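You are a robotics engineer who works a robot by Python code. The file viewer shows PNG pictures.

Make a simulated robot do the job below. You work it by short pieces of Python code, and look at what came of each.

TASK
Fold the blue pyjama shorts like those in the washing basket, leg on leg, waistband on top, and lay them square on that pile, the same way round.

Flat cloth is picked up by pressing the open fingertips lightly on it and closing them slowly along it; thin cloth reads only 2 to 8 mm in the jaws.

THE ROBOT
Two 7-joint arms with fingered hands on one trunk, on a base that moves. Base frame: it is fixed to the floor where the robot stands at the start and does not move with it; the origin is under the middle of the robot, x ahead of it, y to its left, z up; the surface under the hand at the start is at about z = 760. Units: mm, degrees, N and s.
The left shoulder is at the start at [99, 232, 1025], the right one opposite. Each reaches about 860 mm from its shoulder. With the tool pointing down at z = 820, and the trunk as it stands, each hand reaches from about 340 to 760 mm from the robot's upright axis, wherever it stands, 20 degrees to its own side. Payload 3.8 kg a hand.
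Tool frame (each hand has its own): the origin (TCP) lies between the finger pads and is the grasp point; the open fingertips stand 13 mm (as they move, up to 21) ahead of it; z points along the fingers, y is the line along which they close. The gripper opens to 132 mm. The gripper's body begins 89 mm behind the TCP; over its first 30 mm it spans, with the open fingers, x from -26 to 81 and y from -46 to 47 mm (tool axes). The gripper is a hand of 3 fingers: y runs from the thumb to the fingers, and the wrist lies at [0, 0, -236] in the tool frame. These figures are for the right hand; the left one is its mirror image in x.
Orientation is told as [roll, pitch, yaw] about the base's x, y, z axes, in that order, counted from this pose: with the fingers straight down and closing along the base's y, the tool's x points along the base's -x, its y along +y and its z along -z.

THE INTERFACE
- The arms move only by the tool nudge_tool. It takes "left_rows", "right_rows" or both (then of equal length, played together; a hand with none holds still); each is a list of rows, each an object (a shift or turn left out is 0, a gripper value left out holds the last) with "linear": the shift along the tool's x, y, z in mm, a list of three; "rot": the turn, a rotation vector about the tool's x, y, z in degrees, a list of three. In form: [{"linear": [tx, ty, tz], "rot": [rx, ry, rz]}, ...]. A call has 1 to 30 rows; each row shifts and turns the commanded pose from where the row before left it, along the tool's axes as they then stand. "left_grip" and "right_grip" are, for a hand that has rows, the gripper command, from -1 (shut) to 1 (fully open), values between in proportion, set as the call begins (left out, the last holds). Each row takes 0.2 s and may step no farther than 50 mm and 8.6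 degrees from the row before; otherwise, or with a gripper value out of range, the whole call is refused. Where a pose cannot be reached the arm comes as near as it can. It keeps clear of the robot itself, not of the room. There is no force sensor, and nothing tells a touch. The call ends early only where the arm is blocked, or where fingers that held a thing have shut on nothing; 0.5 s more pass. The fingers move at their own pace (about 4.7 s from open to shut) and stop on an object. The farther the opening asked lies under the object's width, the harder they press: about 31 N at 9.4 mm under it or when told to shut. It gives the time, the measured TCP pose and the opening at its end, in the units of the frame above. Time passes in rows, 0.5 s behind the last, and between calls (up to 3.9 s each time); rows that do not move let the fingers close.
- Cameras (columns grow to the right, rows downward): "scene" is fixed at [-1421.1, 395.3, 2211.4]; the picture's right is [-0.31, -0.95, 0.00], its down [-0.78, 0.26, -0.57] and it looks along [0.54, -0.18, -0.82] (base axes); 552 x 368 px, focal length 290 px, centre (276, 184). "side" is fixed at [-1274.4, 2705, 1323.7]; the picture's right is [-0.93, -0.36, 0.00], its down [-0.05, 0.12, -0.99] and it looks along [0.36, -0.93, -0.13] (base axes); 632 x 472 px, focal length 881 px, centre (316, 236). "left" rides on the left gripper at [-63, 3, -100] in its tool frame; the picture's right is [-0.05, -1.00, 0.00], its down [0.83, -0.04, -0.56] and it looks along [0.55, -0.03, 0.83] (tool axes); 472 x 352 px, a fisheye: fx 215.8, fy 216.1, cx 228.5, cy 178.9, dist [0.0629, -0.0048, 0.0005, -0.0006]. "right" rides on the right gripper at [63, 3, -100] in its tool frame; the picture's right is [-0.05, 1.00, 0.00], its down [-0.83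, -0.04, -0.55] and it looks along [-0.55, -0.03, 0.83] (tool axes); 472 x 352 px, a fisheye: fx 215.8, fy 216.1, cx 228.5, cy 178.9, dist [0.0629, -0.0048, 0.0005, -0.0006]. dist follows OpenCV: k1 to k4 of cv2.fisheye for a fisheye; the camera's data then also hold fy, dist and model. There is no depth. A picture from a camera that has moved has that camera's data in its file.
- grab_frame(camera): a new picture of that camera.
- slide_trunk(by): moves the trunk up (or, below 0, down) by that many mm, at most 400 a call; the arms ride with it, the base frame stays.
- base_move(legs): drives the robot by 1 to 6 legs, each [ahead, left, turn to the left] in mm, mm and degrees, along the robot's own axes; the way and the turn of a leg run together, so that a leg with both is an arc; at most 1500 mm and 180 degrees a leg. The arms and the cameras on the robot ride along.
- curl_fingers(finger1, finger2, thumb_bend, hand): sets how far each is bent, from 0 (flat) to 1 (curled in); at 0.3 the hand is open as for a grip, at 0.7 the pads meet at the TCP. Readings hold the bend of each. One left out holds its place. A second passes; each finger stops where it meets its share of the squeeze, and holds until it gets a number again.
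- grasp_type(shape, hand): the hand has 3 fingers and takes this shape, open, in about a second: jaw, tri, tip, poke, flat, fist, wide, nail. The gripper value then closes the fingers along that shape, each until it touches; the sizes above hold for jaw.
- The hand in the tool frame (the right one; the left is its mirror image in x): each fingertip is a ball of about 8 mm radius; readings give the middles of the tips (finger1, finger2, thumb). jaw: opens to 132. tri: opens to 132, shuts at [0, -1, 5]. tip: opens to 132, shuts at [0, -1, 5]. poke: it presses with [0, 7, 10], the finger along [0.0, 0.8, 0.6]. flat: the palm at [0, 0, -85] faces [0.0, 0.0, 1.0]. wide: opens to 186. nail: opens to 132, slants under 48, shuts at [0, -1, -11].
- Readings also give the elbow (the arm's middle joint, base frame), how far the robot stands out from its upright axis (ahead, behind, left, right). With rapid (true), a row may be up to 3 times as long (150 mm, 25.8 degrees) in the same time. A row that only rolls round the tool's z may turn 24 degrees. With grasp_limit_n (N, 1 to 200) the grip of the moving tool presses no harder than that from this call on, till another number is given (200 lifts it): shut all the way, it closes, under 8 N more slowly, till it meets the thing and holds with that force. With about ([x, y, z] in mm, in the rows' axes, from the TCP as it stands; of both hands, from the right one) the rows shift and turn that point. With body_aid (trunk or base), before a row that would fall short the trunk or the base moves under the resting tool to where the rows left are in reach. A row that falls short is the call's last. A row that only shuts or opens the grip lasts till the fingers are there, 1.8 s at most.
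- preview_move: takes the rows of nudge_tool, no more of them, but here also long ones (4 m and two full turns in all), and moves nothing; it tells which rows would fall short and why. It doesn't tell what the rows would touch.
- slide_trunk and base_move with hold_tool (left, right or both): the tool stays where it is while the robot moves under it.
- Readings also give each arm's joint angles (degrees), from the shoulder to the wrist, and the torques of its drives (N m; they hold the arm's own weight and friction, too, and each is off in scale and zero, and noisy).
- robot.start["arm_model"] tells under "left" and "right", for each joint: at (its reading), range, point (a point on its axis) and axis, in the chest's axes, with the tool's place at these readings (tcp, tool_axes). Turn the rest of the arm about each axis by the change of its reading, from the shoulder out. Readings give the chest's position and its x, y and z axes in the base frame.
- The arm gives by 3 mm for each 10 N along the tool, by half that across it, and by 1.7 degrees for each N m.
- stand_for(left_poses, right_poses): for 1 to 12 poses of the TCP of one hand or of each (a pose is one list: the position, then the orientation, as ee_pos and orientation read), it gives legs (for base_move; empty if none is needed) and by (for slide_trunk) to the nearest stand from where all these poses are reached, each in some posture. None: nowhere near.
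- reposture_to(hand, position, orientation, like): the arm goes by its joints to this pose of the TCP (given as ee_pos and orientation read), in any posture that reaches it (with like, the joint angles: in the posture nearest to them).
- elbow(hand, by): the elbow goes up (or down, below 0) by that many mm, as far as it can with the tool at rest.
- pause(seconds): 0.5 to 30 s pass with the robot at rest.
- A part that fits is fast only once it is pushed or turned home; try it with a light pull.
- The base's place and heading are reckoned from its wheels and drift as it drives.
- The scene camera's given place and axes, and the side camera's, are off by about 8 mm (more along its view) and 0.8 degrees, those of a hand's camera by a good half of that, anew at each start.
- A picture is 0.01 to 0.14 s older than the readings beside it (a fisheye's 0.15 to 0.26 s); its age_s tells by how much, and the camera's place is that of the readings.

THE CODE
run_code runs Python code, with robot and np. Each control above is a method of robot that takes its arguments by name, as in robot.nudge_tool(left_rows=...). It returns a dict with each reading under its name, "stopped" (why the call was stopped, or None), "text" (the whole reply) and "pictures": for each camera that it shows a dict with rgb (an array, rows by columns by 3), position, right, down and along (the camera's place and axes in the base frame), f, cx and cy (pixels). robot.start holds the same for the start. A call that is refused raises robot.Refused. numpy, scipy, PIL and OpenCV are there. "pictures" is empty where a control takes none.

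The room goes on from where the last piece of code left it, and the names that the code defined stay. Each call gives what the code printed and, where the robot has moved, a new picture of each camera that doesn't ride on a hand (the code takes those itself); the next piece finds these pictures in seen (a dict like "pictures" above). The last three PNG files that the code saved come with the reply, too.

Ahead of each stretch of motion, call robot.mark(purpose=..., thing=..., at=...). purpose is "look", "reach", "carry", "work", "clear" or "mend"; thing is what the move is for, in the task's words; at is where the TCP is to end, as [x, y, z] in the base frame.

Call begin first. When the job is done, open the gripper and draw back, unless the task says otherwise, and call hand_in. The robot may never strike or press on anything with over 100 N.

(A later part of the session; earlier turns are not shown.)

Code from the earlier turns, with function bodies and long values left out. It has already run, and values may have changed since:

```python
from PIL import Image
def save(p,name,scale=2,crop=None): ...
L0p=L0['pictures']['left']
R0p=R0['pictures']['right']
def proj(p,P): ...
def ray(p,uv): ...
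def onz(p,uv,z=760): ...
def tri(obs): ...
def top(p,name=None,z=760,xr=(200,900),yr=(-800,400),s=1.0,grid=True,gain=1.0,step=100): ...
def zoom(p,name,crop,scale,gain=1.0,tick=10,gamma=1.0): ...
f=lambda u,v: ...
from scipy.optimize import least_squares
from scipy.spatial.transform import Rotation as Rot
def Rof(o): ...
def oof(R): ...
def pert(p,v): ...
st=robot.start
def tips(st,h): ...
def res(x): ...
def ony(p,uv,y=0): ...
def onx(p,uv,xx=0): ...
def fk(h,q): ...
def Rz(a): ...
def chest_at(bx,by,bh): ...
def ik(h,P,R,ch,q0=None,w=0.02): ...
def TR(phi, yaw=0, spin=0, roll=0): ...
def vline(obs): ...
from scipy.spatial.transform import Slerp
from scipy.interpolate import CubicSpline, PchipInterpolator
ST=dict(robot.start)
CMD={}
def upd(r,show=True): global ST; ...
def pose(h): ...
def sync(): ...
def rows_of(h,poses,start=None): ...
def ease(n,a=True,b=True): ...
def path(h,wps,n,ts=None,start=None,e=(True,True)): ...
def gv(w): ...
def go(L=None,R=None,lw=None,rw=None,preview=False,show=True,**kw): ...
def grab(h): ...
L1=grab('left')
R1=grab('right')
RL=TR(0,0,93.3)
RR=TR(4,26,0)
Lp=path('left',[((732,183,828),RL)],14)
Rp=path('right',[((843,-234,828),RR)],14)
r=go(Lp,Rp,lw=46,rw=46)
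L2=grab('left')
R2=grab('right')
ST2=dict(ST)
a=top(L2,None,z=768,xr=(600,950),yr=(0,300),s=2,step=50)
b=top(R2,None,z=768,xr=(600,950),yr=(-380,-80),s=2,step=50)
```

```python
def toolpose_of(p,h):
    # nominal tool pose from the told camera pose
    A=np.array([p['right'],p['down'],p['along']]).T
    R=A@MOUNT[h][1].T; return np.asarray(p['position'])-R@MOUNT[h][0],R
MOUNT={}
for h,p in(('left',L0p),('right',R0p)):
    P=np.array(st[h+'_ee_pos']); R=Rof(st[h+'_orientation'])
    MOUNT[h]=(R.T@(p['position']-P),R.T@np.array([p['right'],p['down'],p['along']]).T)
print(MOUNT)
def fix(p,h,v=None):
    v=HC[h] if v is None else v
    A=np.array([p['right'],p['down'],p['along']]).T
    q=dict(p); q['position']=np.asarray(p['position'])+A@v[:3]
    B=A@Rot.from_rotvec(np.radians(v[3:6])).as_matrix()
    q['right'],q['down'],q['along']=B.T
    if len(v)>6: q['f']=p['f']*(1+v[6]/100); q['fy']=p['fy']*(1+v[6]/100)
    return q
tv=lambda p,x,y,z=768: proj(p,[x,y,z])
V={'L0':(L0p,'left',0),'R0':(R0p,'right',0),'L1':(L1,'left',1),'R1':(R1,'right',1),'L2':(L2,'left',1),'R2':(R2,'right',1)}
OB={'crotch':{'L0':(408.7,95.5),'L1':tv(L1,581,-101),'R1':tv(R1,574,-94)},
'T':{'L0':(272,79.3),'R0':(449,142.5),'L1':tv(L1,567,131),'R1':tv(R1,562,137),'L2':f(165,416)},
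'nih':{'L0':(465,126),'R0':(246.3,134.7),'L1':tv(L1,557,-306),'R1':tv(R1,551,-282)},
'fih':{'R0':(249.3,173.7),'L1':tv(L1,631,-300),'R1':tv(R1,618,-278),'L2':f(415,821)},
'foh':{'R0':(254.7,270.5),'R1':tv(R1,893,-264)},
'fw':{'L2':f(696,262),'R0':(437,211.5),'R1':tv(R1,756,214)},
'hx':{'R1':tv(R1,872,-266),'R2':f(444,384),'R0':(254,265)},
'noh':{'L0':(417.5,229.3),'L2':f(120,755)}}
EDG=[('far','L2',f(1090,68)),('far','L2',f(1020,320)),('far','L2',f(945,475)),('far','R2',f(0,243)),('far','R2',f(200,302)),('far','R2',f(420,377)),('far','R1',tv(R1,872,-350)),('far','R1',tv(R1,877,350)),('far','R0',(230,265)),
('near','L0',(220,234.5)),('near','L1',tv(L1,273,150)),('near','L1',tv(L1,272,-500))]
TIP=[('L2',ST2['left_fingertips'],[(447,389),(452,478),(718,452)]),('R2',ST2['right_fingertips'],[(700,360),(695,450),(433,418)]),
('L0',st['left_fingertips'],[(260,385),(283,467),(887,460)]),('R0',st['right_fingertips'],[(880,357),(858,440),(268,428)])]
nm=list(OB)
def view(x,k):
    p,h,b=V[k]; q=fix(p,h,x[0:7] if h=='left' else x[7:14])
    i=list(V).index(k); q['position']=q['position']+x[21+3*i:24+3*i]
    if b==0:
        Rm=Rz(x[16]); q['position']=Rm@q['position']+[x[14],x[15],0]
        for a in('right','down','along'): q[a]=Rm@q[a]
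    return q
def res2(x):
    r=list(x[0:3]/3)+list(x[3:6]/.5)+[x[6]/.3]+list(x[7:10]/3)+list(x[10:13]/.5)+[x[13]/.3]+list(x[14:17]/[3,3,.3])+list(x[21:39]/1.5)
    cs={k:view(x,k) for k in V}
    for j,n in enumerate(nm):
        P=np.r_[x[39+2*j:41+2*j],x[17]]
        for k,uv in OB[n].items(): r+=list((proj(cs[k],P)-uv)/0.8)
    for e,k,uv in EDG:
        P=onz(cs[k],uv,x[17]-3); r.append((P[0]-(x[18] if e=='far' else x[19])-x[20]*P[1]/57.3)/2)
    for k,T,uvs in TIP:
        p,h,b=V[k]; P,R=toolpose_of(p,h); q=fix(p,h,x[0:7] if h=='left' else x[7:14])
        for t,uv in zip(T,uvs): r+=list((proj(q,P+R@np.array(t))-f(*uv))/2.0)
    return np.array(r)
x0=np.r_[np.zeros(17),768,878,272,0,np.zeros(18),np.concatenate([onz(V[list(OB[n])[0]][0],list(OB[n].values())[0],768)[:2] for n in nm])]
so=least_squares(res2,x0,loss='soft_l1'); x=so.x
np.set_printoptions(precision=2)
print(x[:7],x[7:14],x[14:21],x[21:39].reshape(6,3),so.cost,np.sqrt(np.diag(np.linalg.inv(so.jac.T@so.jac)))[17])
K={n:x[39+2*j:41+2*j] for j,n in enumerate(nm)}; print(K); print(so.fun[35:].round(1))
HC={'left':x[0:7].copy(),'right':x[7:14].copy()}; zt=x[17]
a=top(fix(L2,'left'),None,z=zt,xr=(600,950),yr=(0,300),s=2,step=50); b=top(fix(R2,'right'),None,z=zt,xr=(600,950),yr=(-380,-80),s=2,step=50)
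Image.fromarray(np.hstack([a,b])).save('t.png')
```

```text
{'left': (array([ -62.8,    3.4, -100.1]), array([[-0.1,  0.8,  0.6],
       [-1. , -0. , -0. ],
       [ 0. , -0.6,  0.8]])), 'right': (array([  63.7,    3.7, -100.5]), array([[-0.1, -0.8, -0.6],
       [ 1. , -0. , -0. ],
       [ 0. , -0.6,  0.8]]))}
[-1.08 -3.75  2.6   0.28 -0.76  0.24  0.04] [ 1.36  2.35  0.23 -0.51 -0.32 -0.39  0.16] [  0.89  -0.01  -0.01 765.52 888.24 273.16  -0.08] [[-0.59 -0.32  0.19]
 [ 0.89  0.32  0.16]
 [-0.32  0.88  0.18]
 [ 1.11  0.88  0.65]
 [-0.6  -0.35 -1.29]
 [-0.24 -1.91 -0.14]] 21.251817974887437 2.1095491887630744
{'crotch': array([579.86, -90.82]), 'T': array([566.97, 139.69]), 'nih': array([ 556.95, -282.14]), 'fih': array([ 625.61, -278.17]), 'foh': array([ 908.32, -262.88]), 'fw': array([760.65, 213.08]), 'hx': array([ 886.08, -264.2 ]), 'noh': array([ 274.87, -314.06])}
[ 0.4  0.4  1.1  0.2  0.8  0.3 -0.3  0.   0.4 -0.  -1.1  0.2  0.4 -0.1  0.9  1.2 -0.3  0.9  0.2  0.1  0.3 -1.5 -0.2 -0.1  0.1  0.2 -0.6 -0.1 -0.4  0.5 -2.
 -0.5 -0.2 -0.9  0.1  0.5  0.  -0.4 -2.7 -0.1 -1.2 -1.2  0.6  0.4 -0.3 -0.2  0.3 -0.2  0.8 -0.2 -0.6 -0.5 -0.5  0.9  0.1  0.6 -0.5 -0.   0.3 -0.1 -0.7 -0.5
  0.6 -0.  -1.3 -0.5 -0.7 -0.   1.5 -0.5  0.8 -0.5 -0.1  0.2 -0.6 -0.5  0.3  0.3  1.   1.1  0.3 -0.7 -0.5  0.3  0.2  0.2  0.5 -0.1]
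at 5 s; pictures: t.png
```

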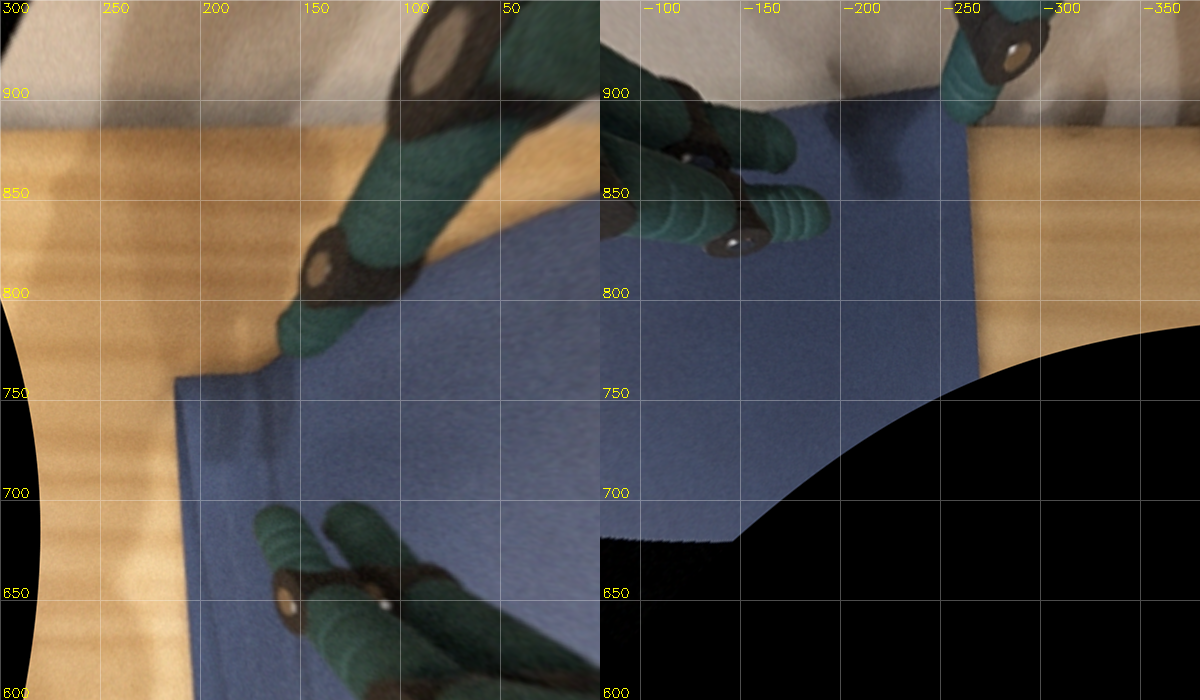

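```python
def force(h,tq0):
    # rough force on the tool from the change of the drive torques
    q=np.array(ST[h+'_joint angles']); Rc=np.array(ST['chest axes']).T; p0=fk(h,q)[0]
    J=np.array([(fk(h,q+np.eye(7)[i]*0.01)[0]-p0)/np.radians(0.01)/1000 for i in range(7)])@Rc.T
    return -np.linalg.lstsq(J,np.array(ST[h+'_joint torques'])-tq0,rcond=None)[0]
def tq(): return {h:np.array(ST[h+'_joint torques']) for h in('left','right')}
def rep(T0=None):
    for h in('left','right'):
        print(h,'err',pose(h)[0]-CMD[h][0],'F',None if T0 is None else force(h,T0[h]),'tips',ST[h+'_fingertips'],ST[h+'_bend'],'w',ST[h+'_grip_width'])
r=go(path('left',[((733,186,784),RL)],5),path('right',[((856,-237,784),RR)],5)); T0=tq(); rep()
r=go(path('left',[((733,186,778),RL)],2),path('right',[((856,-237,778),RR)],2)); rep(T0)
L3=grab('left'); R3=grab('right'); save(L3,'l.png',2.5); save(R3,'r.png',2.5)
```

```text
t 6.3 stopped None
  left [732.5, 185.6, 783.8] [0.3, 0.0, 93.3] w 46.1 q [125.1, 30.4, -92.4, 39.3, -73.9, 84.3, 24.3] tq [20.89, 4.06, 4.34, -1.82, -0.03, 0.15, 0.01]
  right [856.5, -236.7, 784.3] [0.2, -4.1, 25.7] w 47.3 q [118.7, 58.2, -94.0, 41.1, -71.9, 79.3, 85.4] tq [16.22, 4.23, 2.9, -1.35, -0.22, -0.25, 0.02]
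  base [87.5, -45.4, 13.4] chest [138.7, -37.9, 1014.0]
left err [-0.5 -0.4 -0.2] F None tips [[-11.9, 31.3, 5.2], [12.1, 31.5, 4.9], [0.4, -32.1, 3.9]] [0.56, 0.56, 0.56] w 46.1
right err [0.5 0.3 0.3] F None tips [[12.0, 30.4, 4.6], [-12.5, 30.0, 4.6], [0.1, -32.2, 4.7]] [0.56, 0.56, 0.56] w 47.3
t 7.0 stopped None
  left [732.4, 185.9, 778.4] [0.3, 0.0, 93.3] w 46.1 q [124.6, 30.2, -92.5, 39.1, -74.1, 83.9, 24.2] tq [20.82, 3.2, 4.08, -1.7, 0.04, 0.16, 0.0]
  right [856.2, -236.6, 779.1] [0.1, -4.1, 25.7] w 47.3 q [118.2, 58.1, -94.0, 41.2, -71.9, 78.7, 85.5] tq [15.78, 4.42, 2.92, -1.34, -0.18, -0.22, 0.01]
  base [87.5, -45.4, 13.4] chest [138.6, -37.8, 1014.0]
left err [-0.6 -0.1  0.4] F [-0.11  0.85  0.64] tips [[-12.3, 30.4, 4.9], [12.1, 31.5, 4.9], [0.4, -32.1, 3.9]] [0.56, 0.56, 0.56] w 46.1
right err [0.2 0.4 1.1] F [0.18 0.28 0.41] tips [[12.0, 30.4, 4.6], [-12.5, 30.0, 4.6], [0.1, -32.2, 4.7]] [0.56, 0.56, 0.56] w 47.3
at 7 s; pictures: scene, side, l.png, r.png
```

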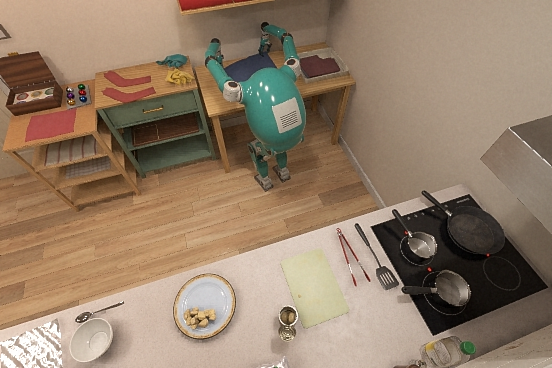

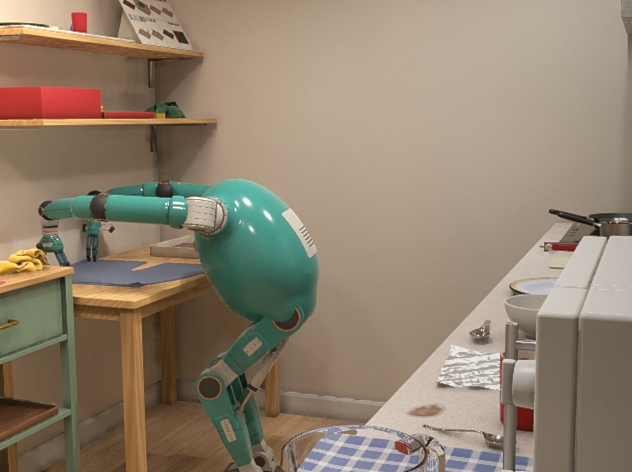

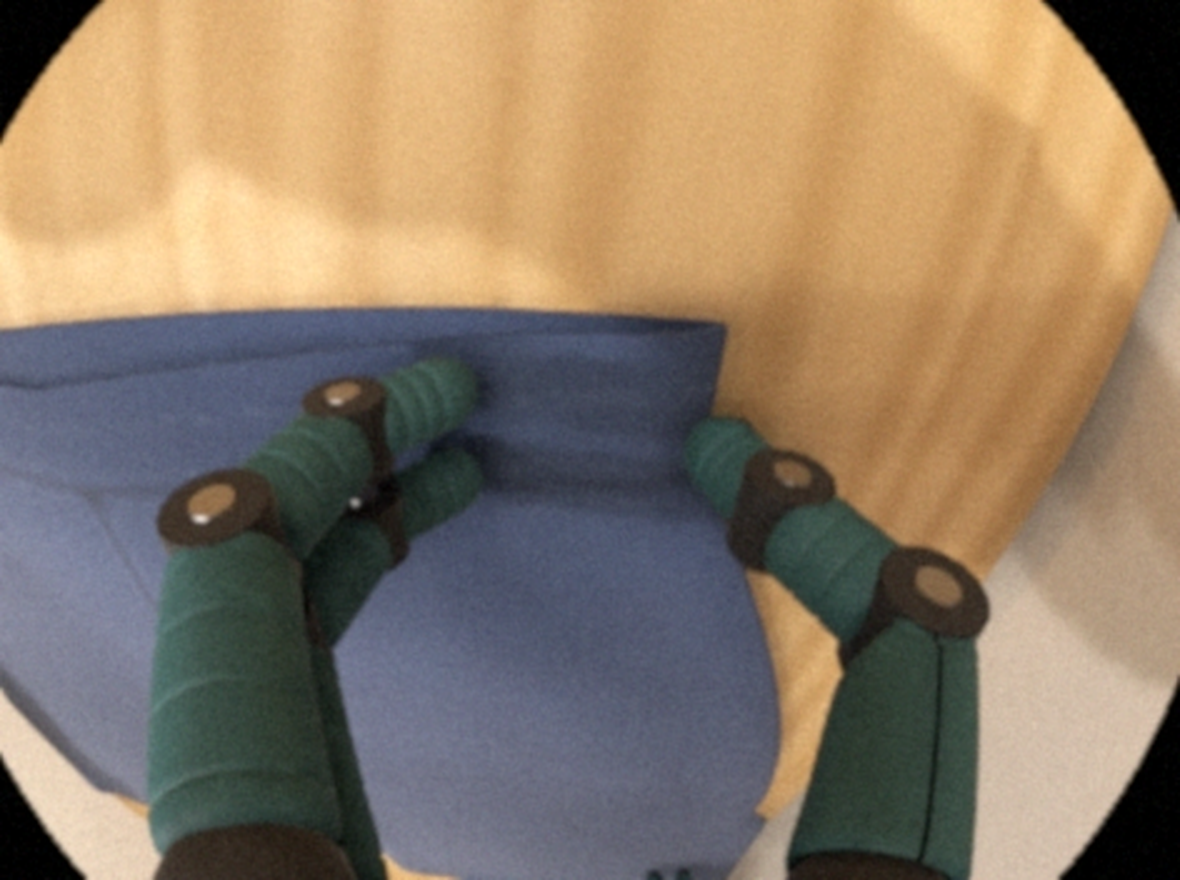

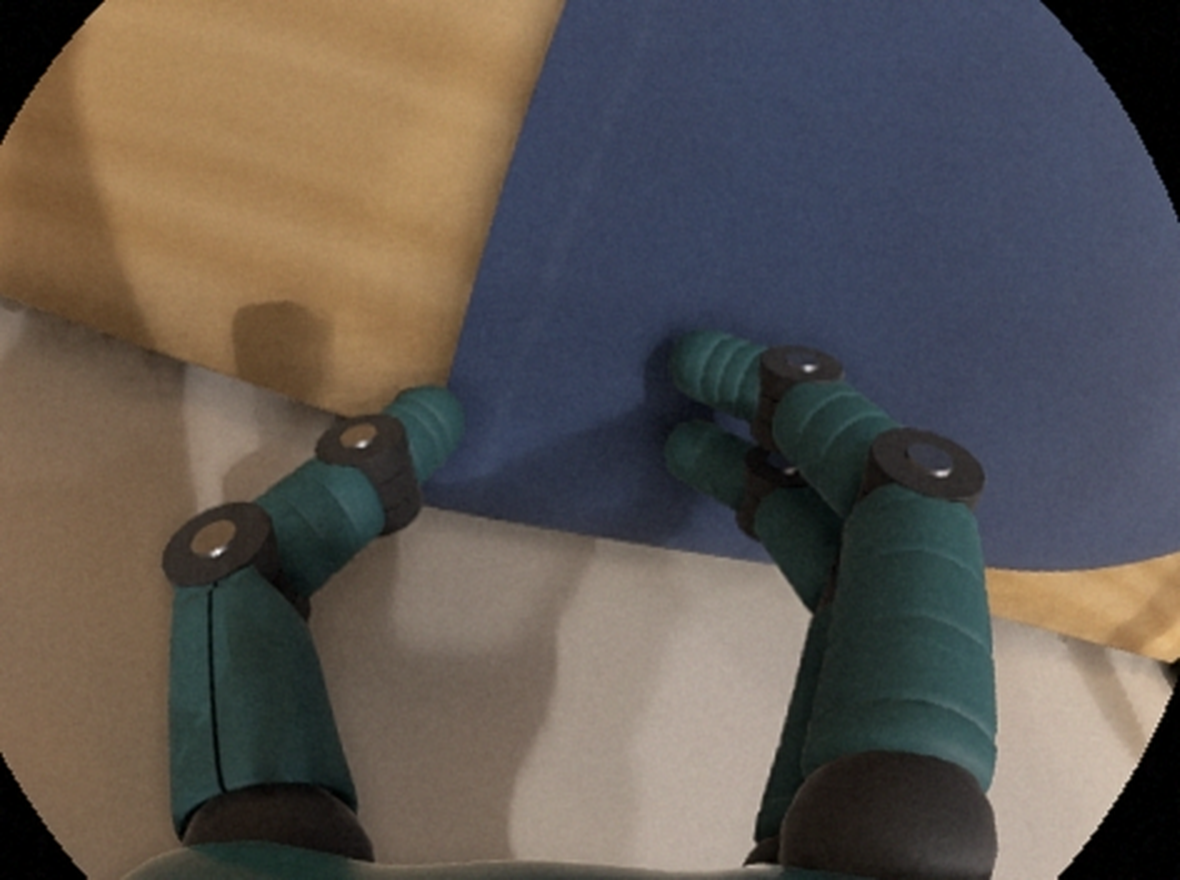

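```python
r=go(path('left',[((733,186,775),RL)],1),path('right',[((856,-237,775),RR)],1)); rep(T0)
```

```text
t 7.7 stopped None
  left [732.1, 185.9, 777.8] [0.4, 0.0, 93.3] w 45.5 q [124.5, 30.1, -92.4, 38.8, -74.1, 84.0, 24.0] tq [18.8, 2.29, 3.57, -1.55, 0.19, 0.1, -0.01]
  right [856.2, -236.7, 777.7] [0.2, -4.2, 25.7] w 47.3 q [118.0, 58.0, -93.9, 41.1, -71.8, 78.5, 85.5] tq [14.14, 3.42, 2.3, -1.59, -0.19, 0.01, -0.07]
  base [87.5, -45.4, 13.4] chest [138.3, -37.8, 1014.1]
left err [-0.9 -0.1  2.8] F [-0.55  1.36  4.28] tips [[-12.3, 30.4, 4.9], [11.9, 30.5, 5.0], [0.4, -32.1, 3.9]] [0.57, 0.57, 0.56] w 45.5
right err [0.2 0.3 2.7] F [-0.4  -0.01  3.66] tips [[12.0, 30.4, 4.6], [-12.5, 30.0, 4.6], [0.1, -32.2, 4.7]] [0.57, 0.56, 0.56] w 47.3
at 8 s; pictures: scene, side
```

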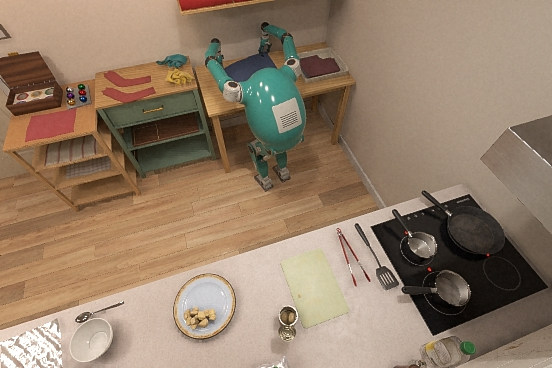

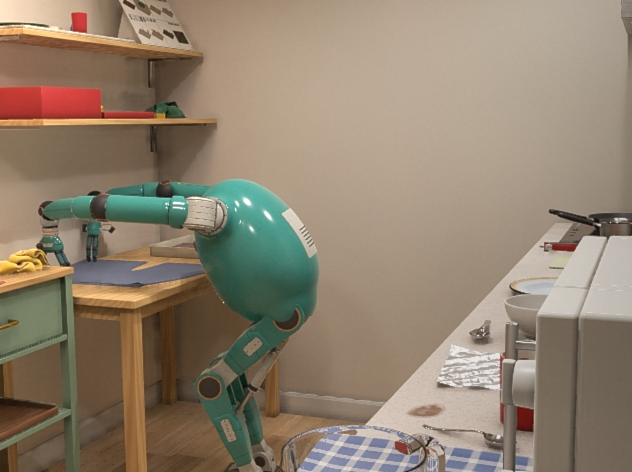

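```python
def rx(R,a): return R@Rot.from_euler('x',a,degrees=True).as_matrix()
RLg=rx(RL,-2.5); RRg=rx(RR,-2.5)
def closepath(h,Rg,d,z,n=9):
    p=CMD[h][0].copy(); y=Rg[:,1].copy(); y[2]=0; y/=np.linalg.norm(y); out=[]
    for i in range(1,n+1):
        q=p+y*d*min(1,i/(n-1.5)); q[2]=z; out.append((q,Rg))
    return out
robot.mark(purpose='reach',thing='blue pyjama shorts (pinch the far corners)',at=[847,-219,774])
r=go(closepath('left',RLg,20,773.5),closepath('right',RRg,20,773.5),lw=0,rw=0); rep(T0)
L4=grab('left'); R4=grab('right'); save(L4,'l.png',2.5); save(R4,'r.png',2.5)
```

```text
t 10.0 stopped None
  left [711.2, 183.7, 778.0] [2.5, -0.1, 93.3] w 2.3 q [125.2, 33.3, -94.1, 46.2, -72.2, 84.2, 27.7] tq [16.68, 3.21, 3.3, -1.74, -0.43, -0.28, 0.03]
  right [846.5, -217.1, 778.9] [2.6, -4.4, 26.0] w 0.0 q [118.0, 58.6, -92.9, 44.2, -70.7, 78.4, 87.3] tq [12.35, 3.89, 1.47, -1.28, -0.65, -0.24, -0.03]
  base [87.4, -45.4, 13.4] chest [137.4, -38.1, 1014.1]
left err [-1.83 -1.15  4.5 ] F [-2.36 -0.13  7.81] tips [[-12.0, 7.8, 5.3], [12.0, 9.0, 5.1], [-0.1, -11.8, 4.9]] [0.7, 0.7, 0.69] w 2.3
right err [-0.68  1.95  5.4 ] F [-1.13  0.98  6.51] tips [[12.0, 10.0, 6.0], [-11.8, 7.5, 6.4], [0.6, -11.6, 4.8]] [0.69, 0.69, 0.7] w 0.0
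at 10 s; pictures: scene, side, l.png, r.png
```

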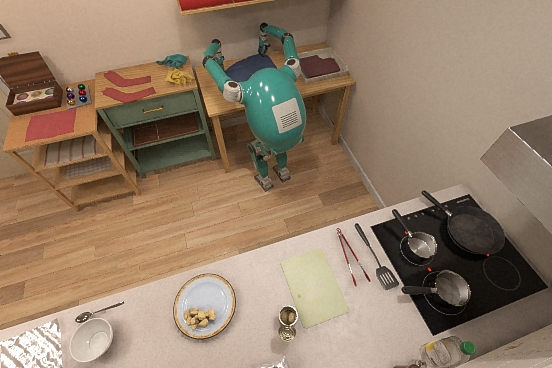

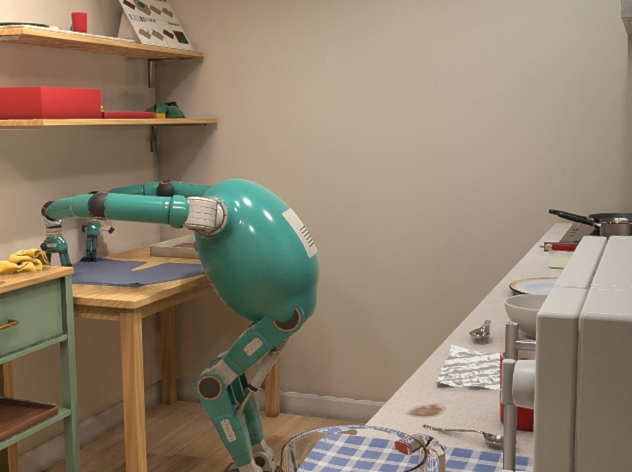

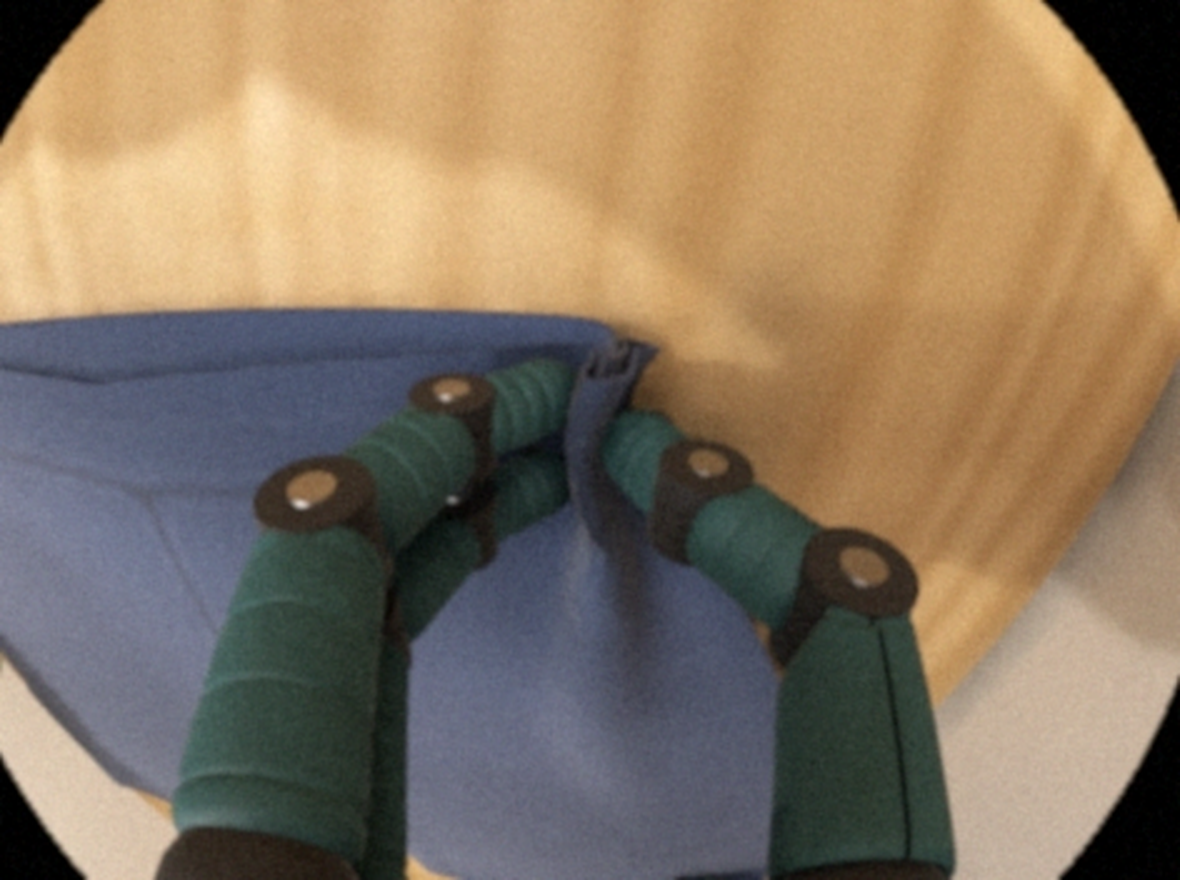

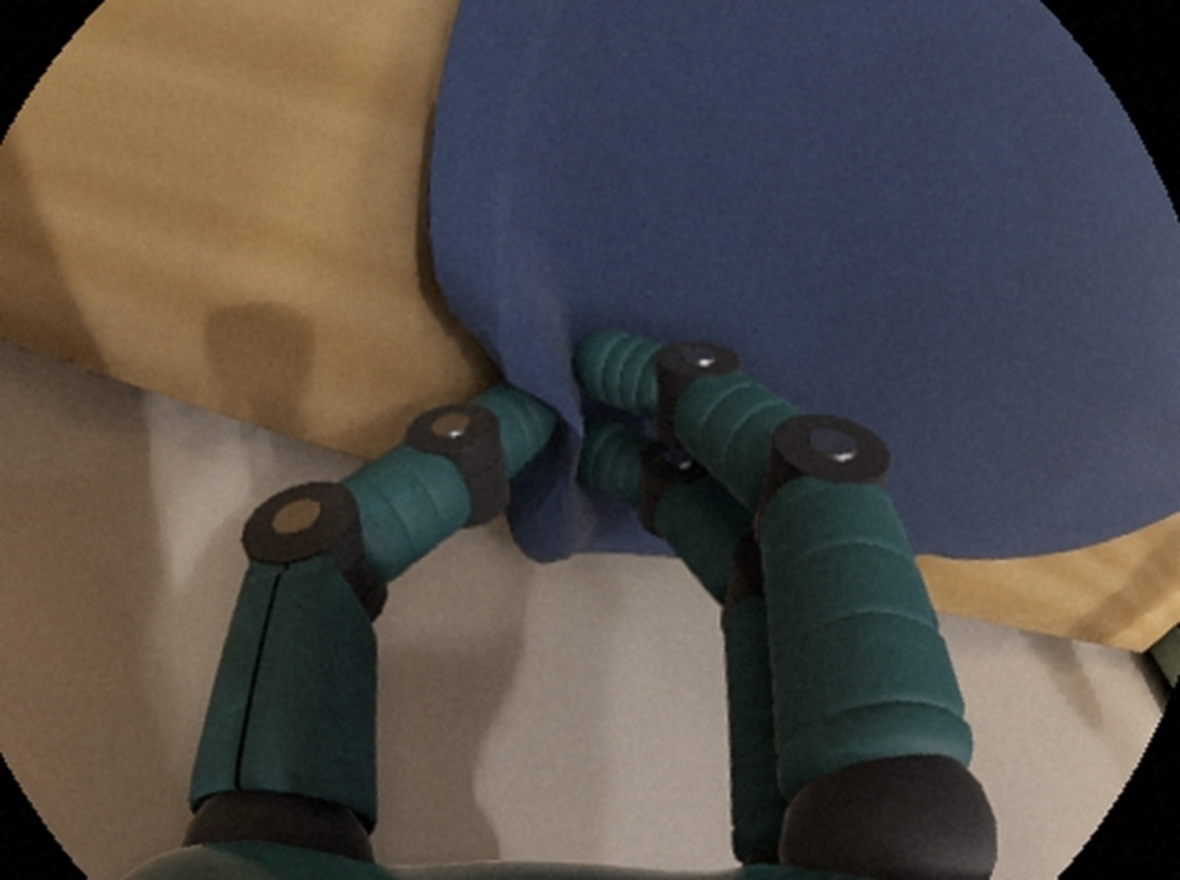

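```python
Lp=path('left',[((702,184,812),TR(8,3.3,90)),((660,181,858),TR(32,3.3,90))],11,ts=(0.42,1))
Rp=path('right',[((832,-217,830),TR(8,20,16)),((757,-219,935),TR(30,15,58))],11,ts=(0.36,1))
r=go(Lp,Rp,preview=True)
if 'every row is in reach' in r['text']:
    robot.mark(purpose='work',thing='blue pyjama shorts (fold leg on leg)',at=[325,-238,795])
    r=go(Lp,Rp)
    L5=grab('left'); R5=grab('right'); save(L5,'l.png',2); save(R5,'r.png',2)
    zoom(grab('side'),'z2.png',(20,160,240,310),5,gamma=0.8)
```

```text
left_rows max 12.2 5.0
right_rows max 23.0 8.1
every row is in reach
left fingertips at the last pose, as now bent (base frame): [[655.0, 193.0, 850.0], [656.0, 169.0, 850.0], [670.0, 182.0, 860.0]]
right fingertips at the last pose, as now bent (base frame): [[750.0, -227.0, 924.0], [756.0, -204.0, 929.0], [767.0, -221.0, 935.0]]
t 13.2 stopped None
  left [660.1, 180.3, 858.7] [-32.0, 0.0, 93.3] w 2.6 q [137.2, 61.9, -99.6, 109.2, -105.5, 61.6, 73.5] tq [16.17, 2.2, 7.01, -2.88, -0.42, 0.2, 0.07]
  right [757.1, -218.6, 935.7] [-26.4, -15.4, 76.6] w 0.0 q [135.9, 92.7, -92.2, 106.5, -92.1, 68.8, 76.1] tq [9.44, -0.6, 5.64, -2.37, -0.6, -0.28, -0.1]
  base [87.5, -45.4, 13.4] chest [139.0, -37.8, 1013.6]
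at 13 s; pictures: scene, side, l.png, r.png, z2.png
```

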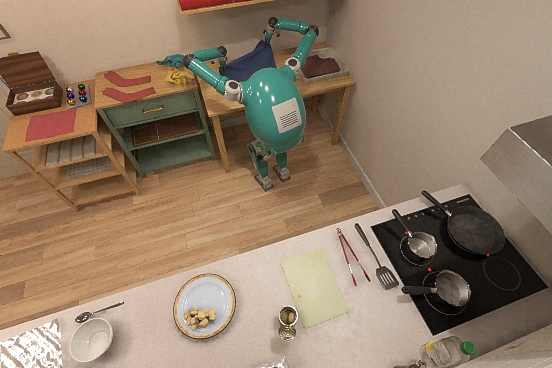

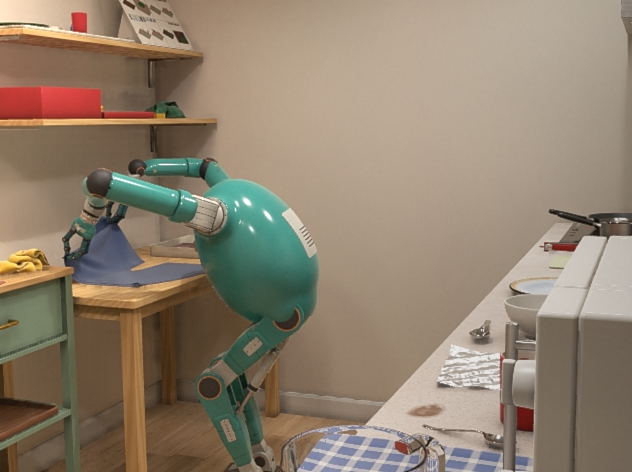

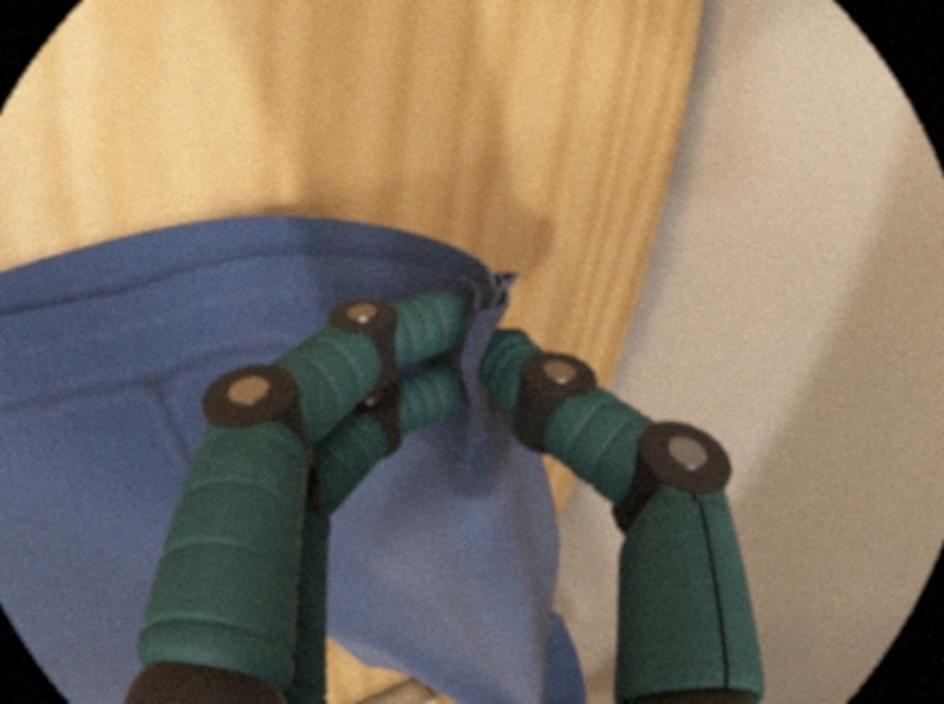

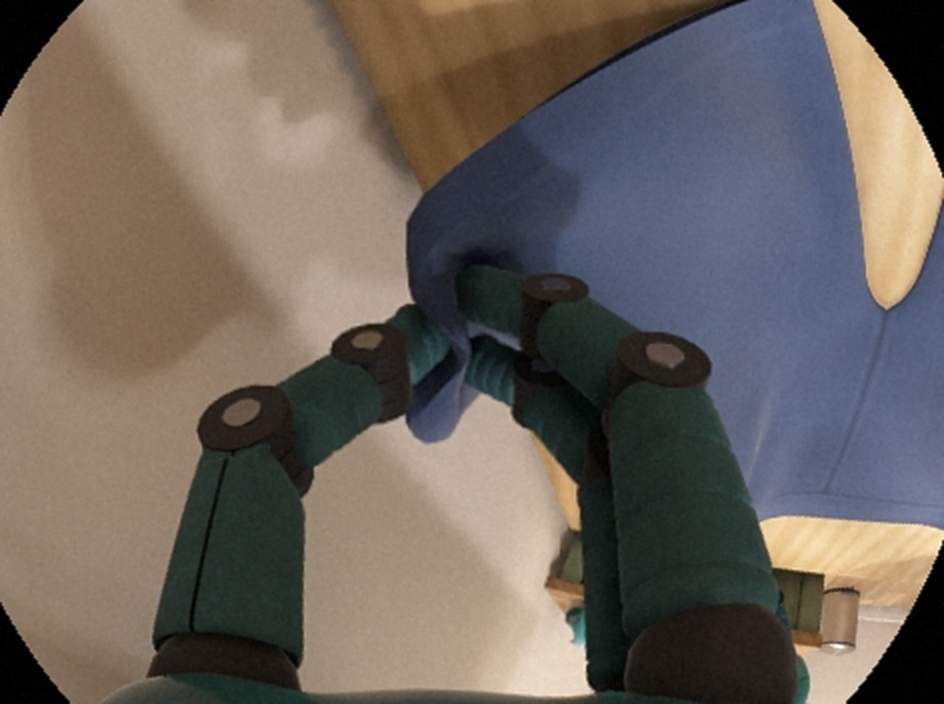

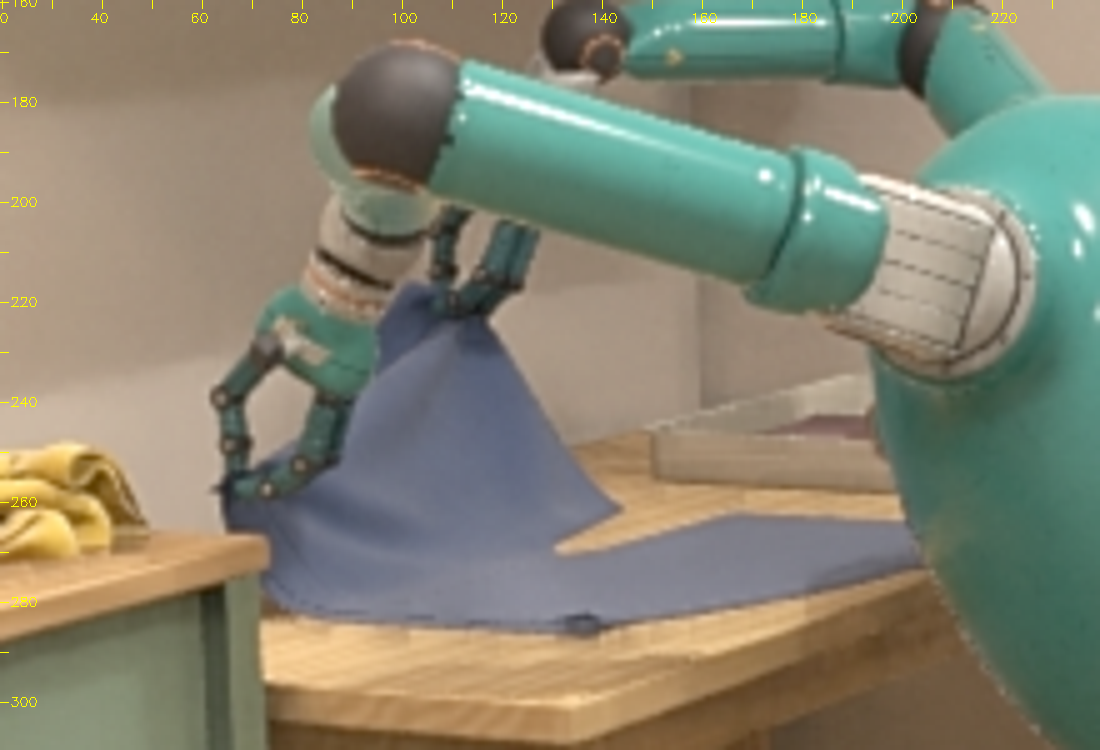

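```python
def leg_to(x,y,hd):
    bx,by,bh=ST['robot x, y, heading']; dh=hd-bh
    v=Rz(-(bh+dh/2))@np.array([x-bx,y-by,0]); k=1 if abs(dh)<1e-3 else np.radians(dh/2)/np.sin(np.radians(dh/2))
    return [float(v[0]*k),float(v[1]*k),float(dh)]
lg=leg_to(-140,86,0); print(lg)
r=upd(robot.base_move(legs=[lg])); sync()
L6=grab('left'); R6=grab('right'); save(L6,'l.png',2); save(R6,'r.png',2)
zoom(grab('side'),'z2.png',(40,160,260,310),5,gamma=0.8)
```

```text
[-211.09655785324475, 157.4037011252139, -13.4]
t 15.6 stopped None
  left [471.2, 172.4, 858.3] [-32.0, 0.0, 79.9] w 2.6 q [137.2, 62.0, -99.6, 109.2, -105.4, 61.6, 73.5] tq [16.17, 2.03, 6.73, -2.14, -0.4, 0.29, -0.03]
  right [473.1, -238.5, 934.6] [-26.2, -15.3, 63.1] w 0.0 q [135.8, 92.7, -92.2, 106.4, -92.1, 68.8, 76.1] tq [9.77, -0.55, 5.74, -2.29, -0.6, -0.28, -0.09]
  base [-142.4, 84.4, -0.2] chest [-86.1, 80.9, 1013.8]
at 16 s; pictures: scene, side, l.png, r.png, z2.png
```

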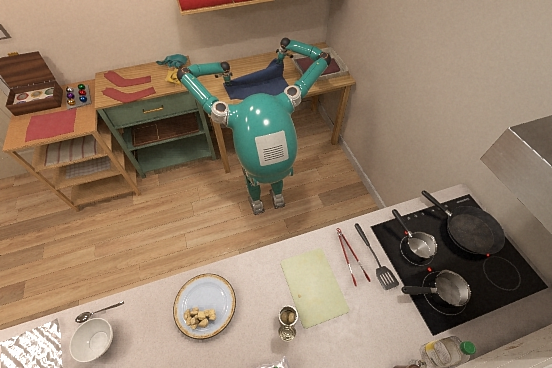

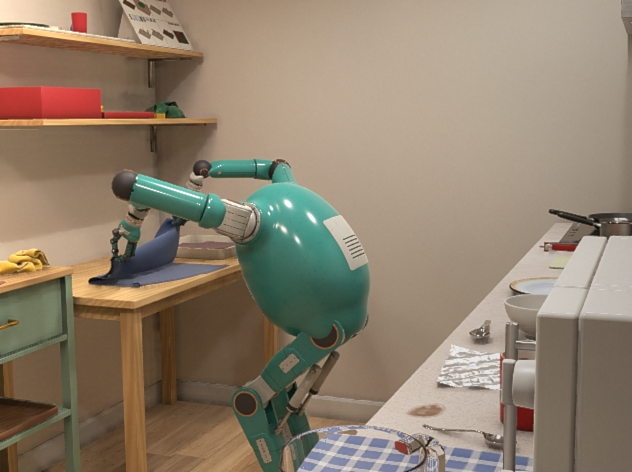

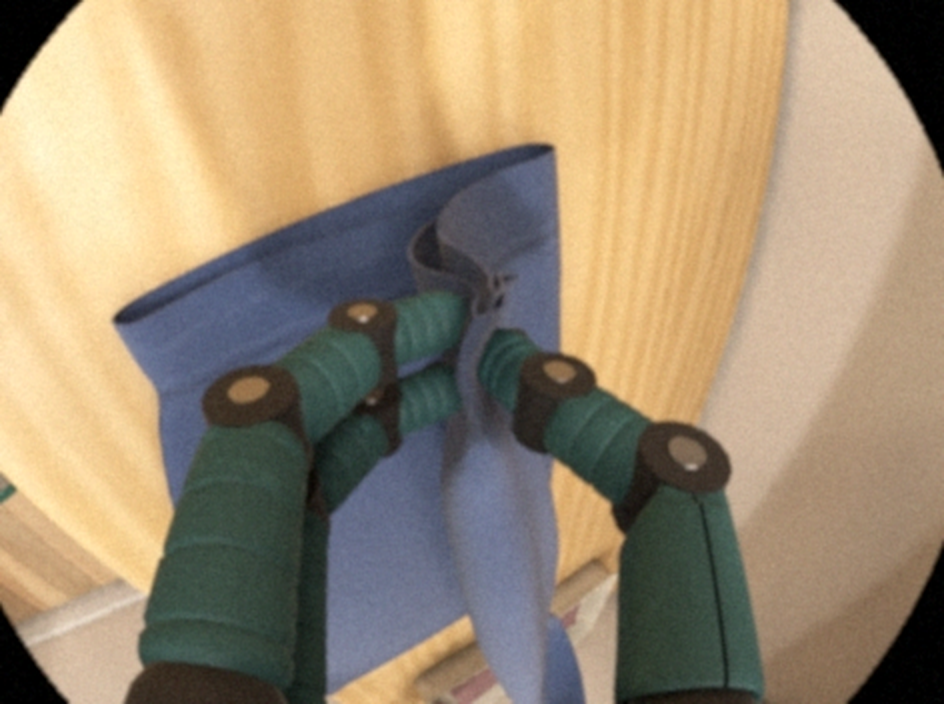

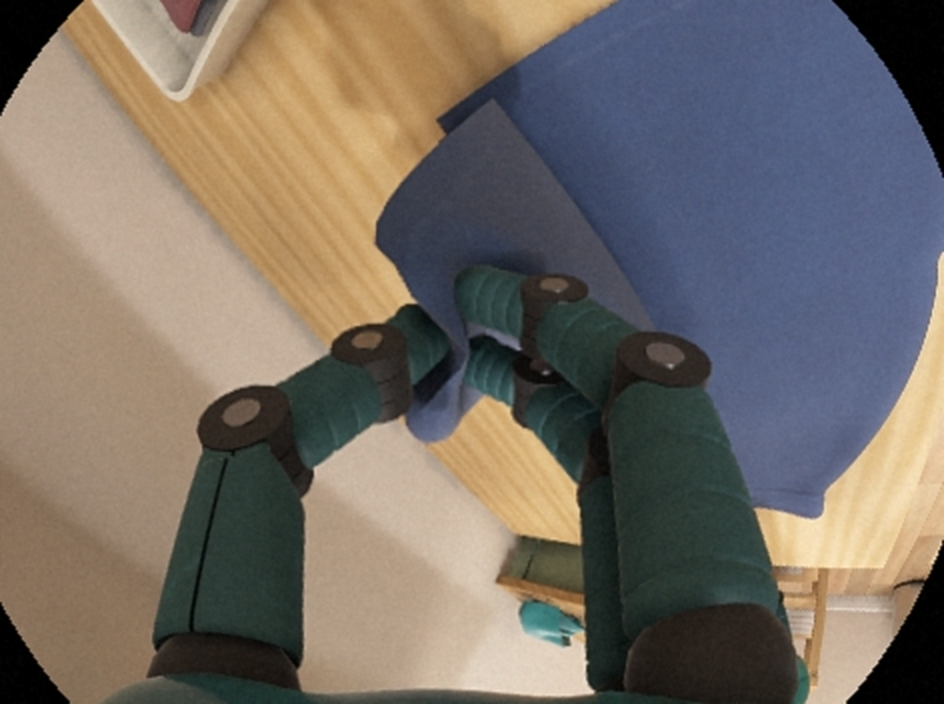

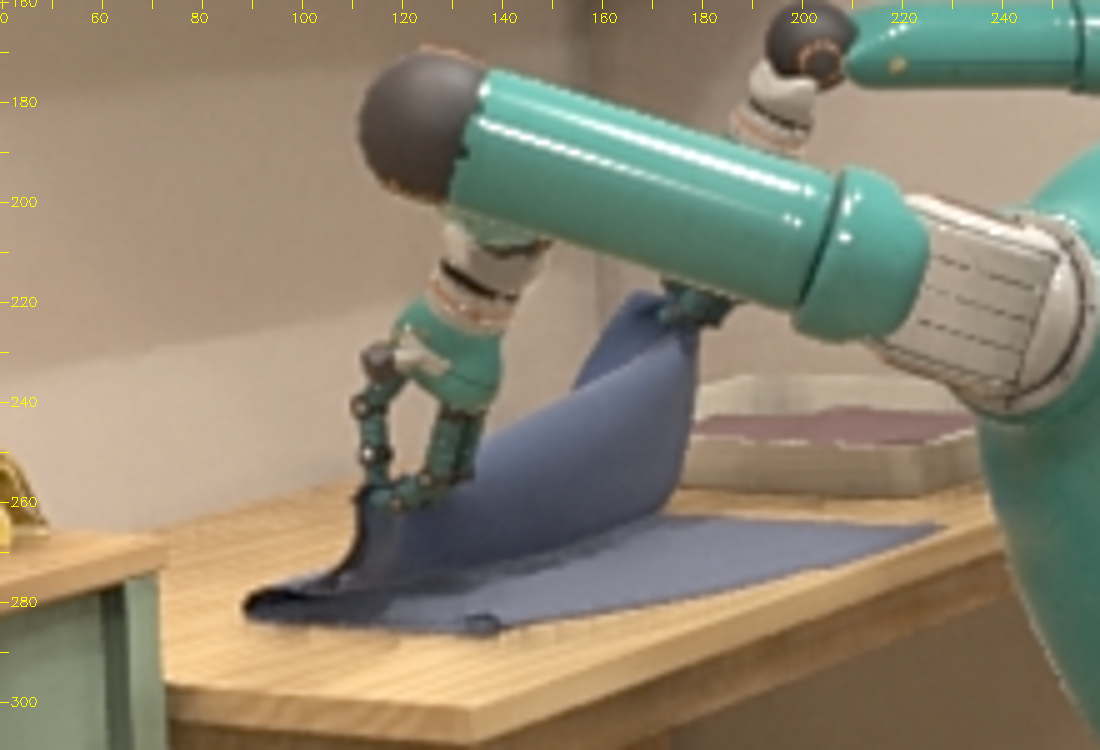

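```python
top(fix(L6,'left'),'tl.png',z=766,xr=(230,700),yr=(-380,280),s=1.8,step=50); top(fix(R6,'right'),'tr.png',z=766,xr=(230,700),yr=(-380,280),s=1.8,step=50)
zoom(seen['scene'],'z3.png',(205,30,325,115),9,gamma=0.7,tick=5)
```

```text
at 16 s; pictures: tl.png, tr.png, z3.png
```

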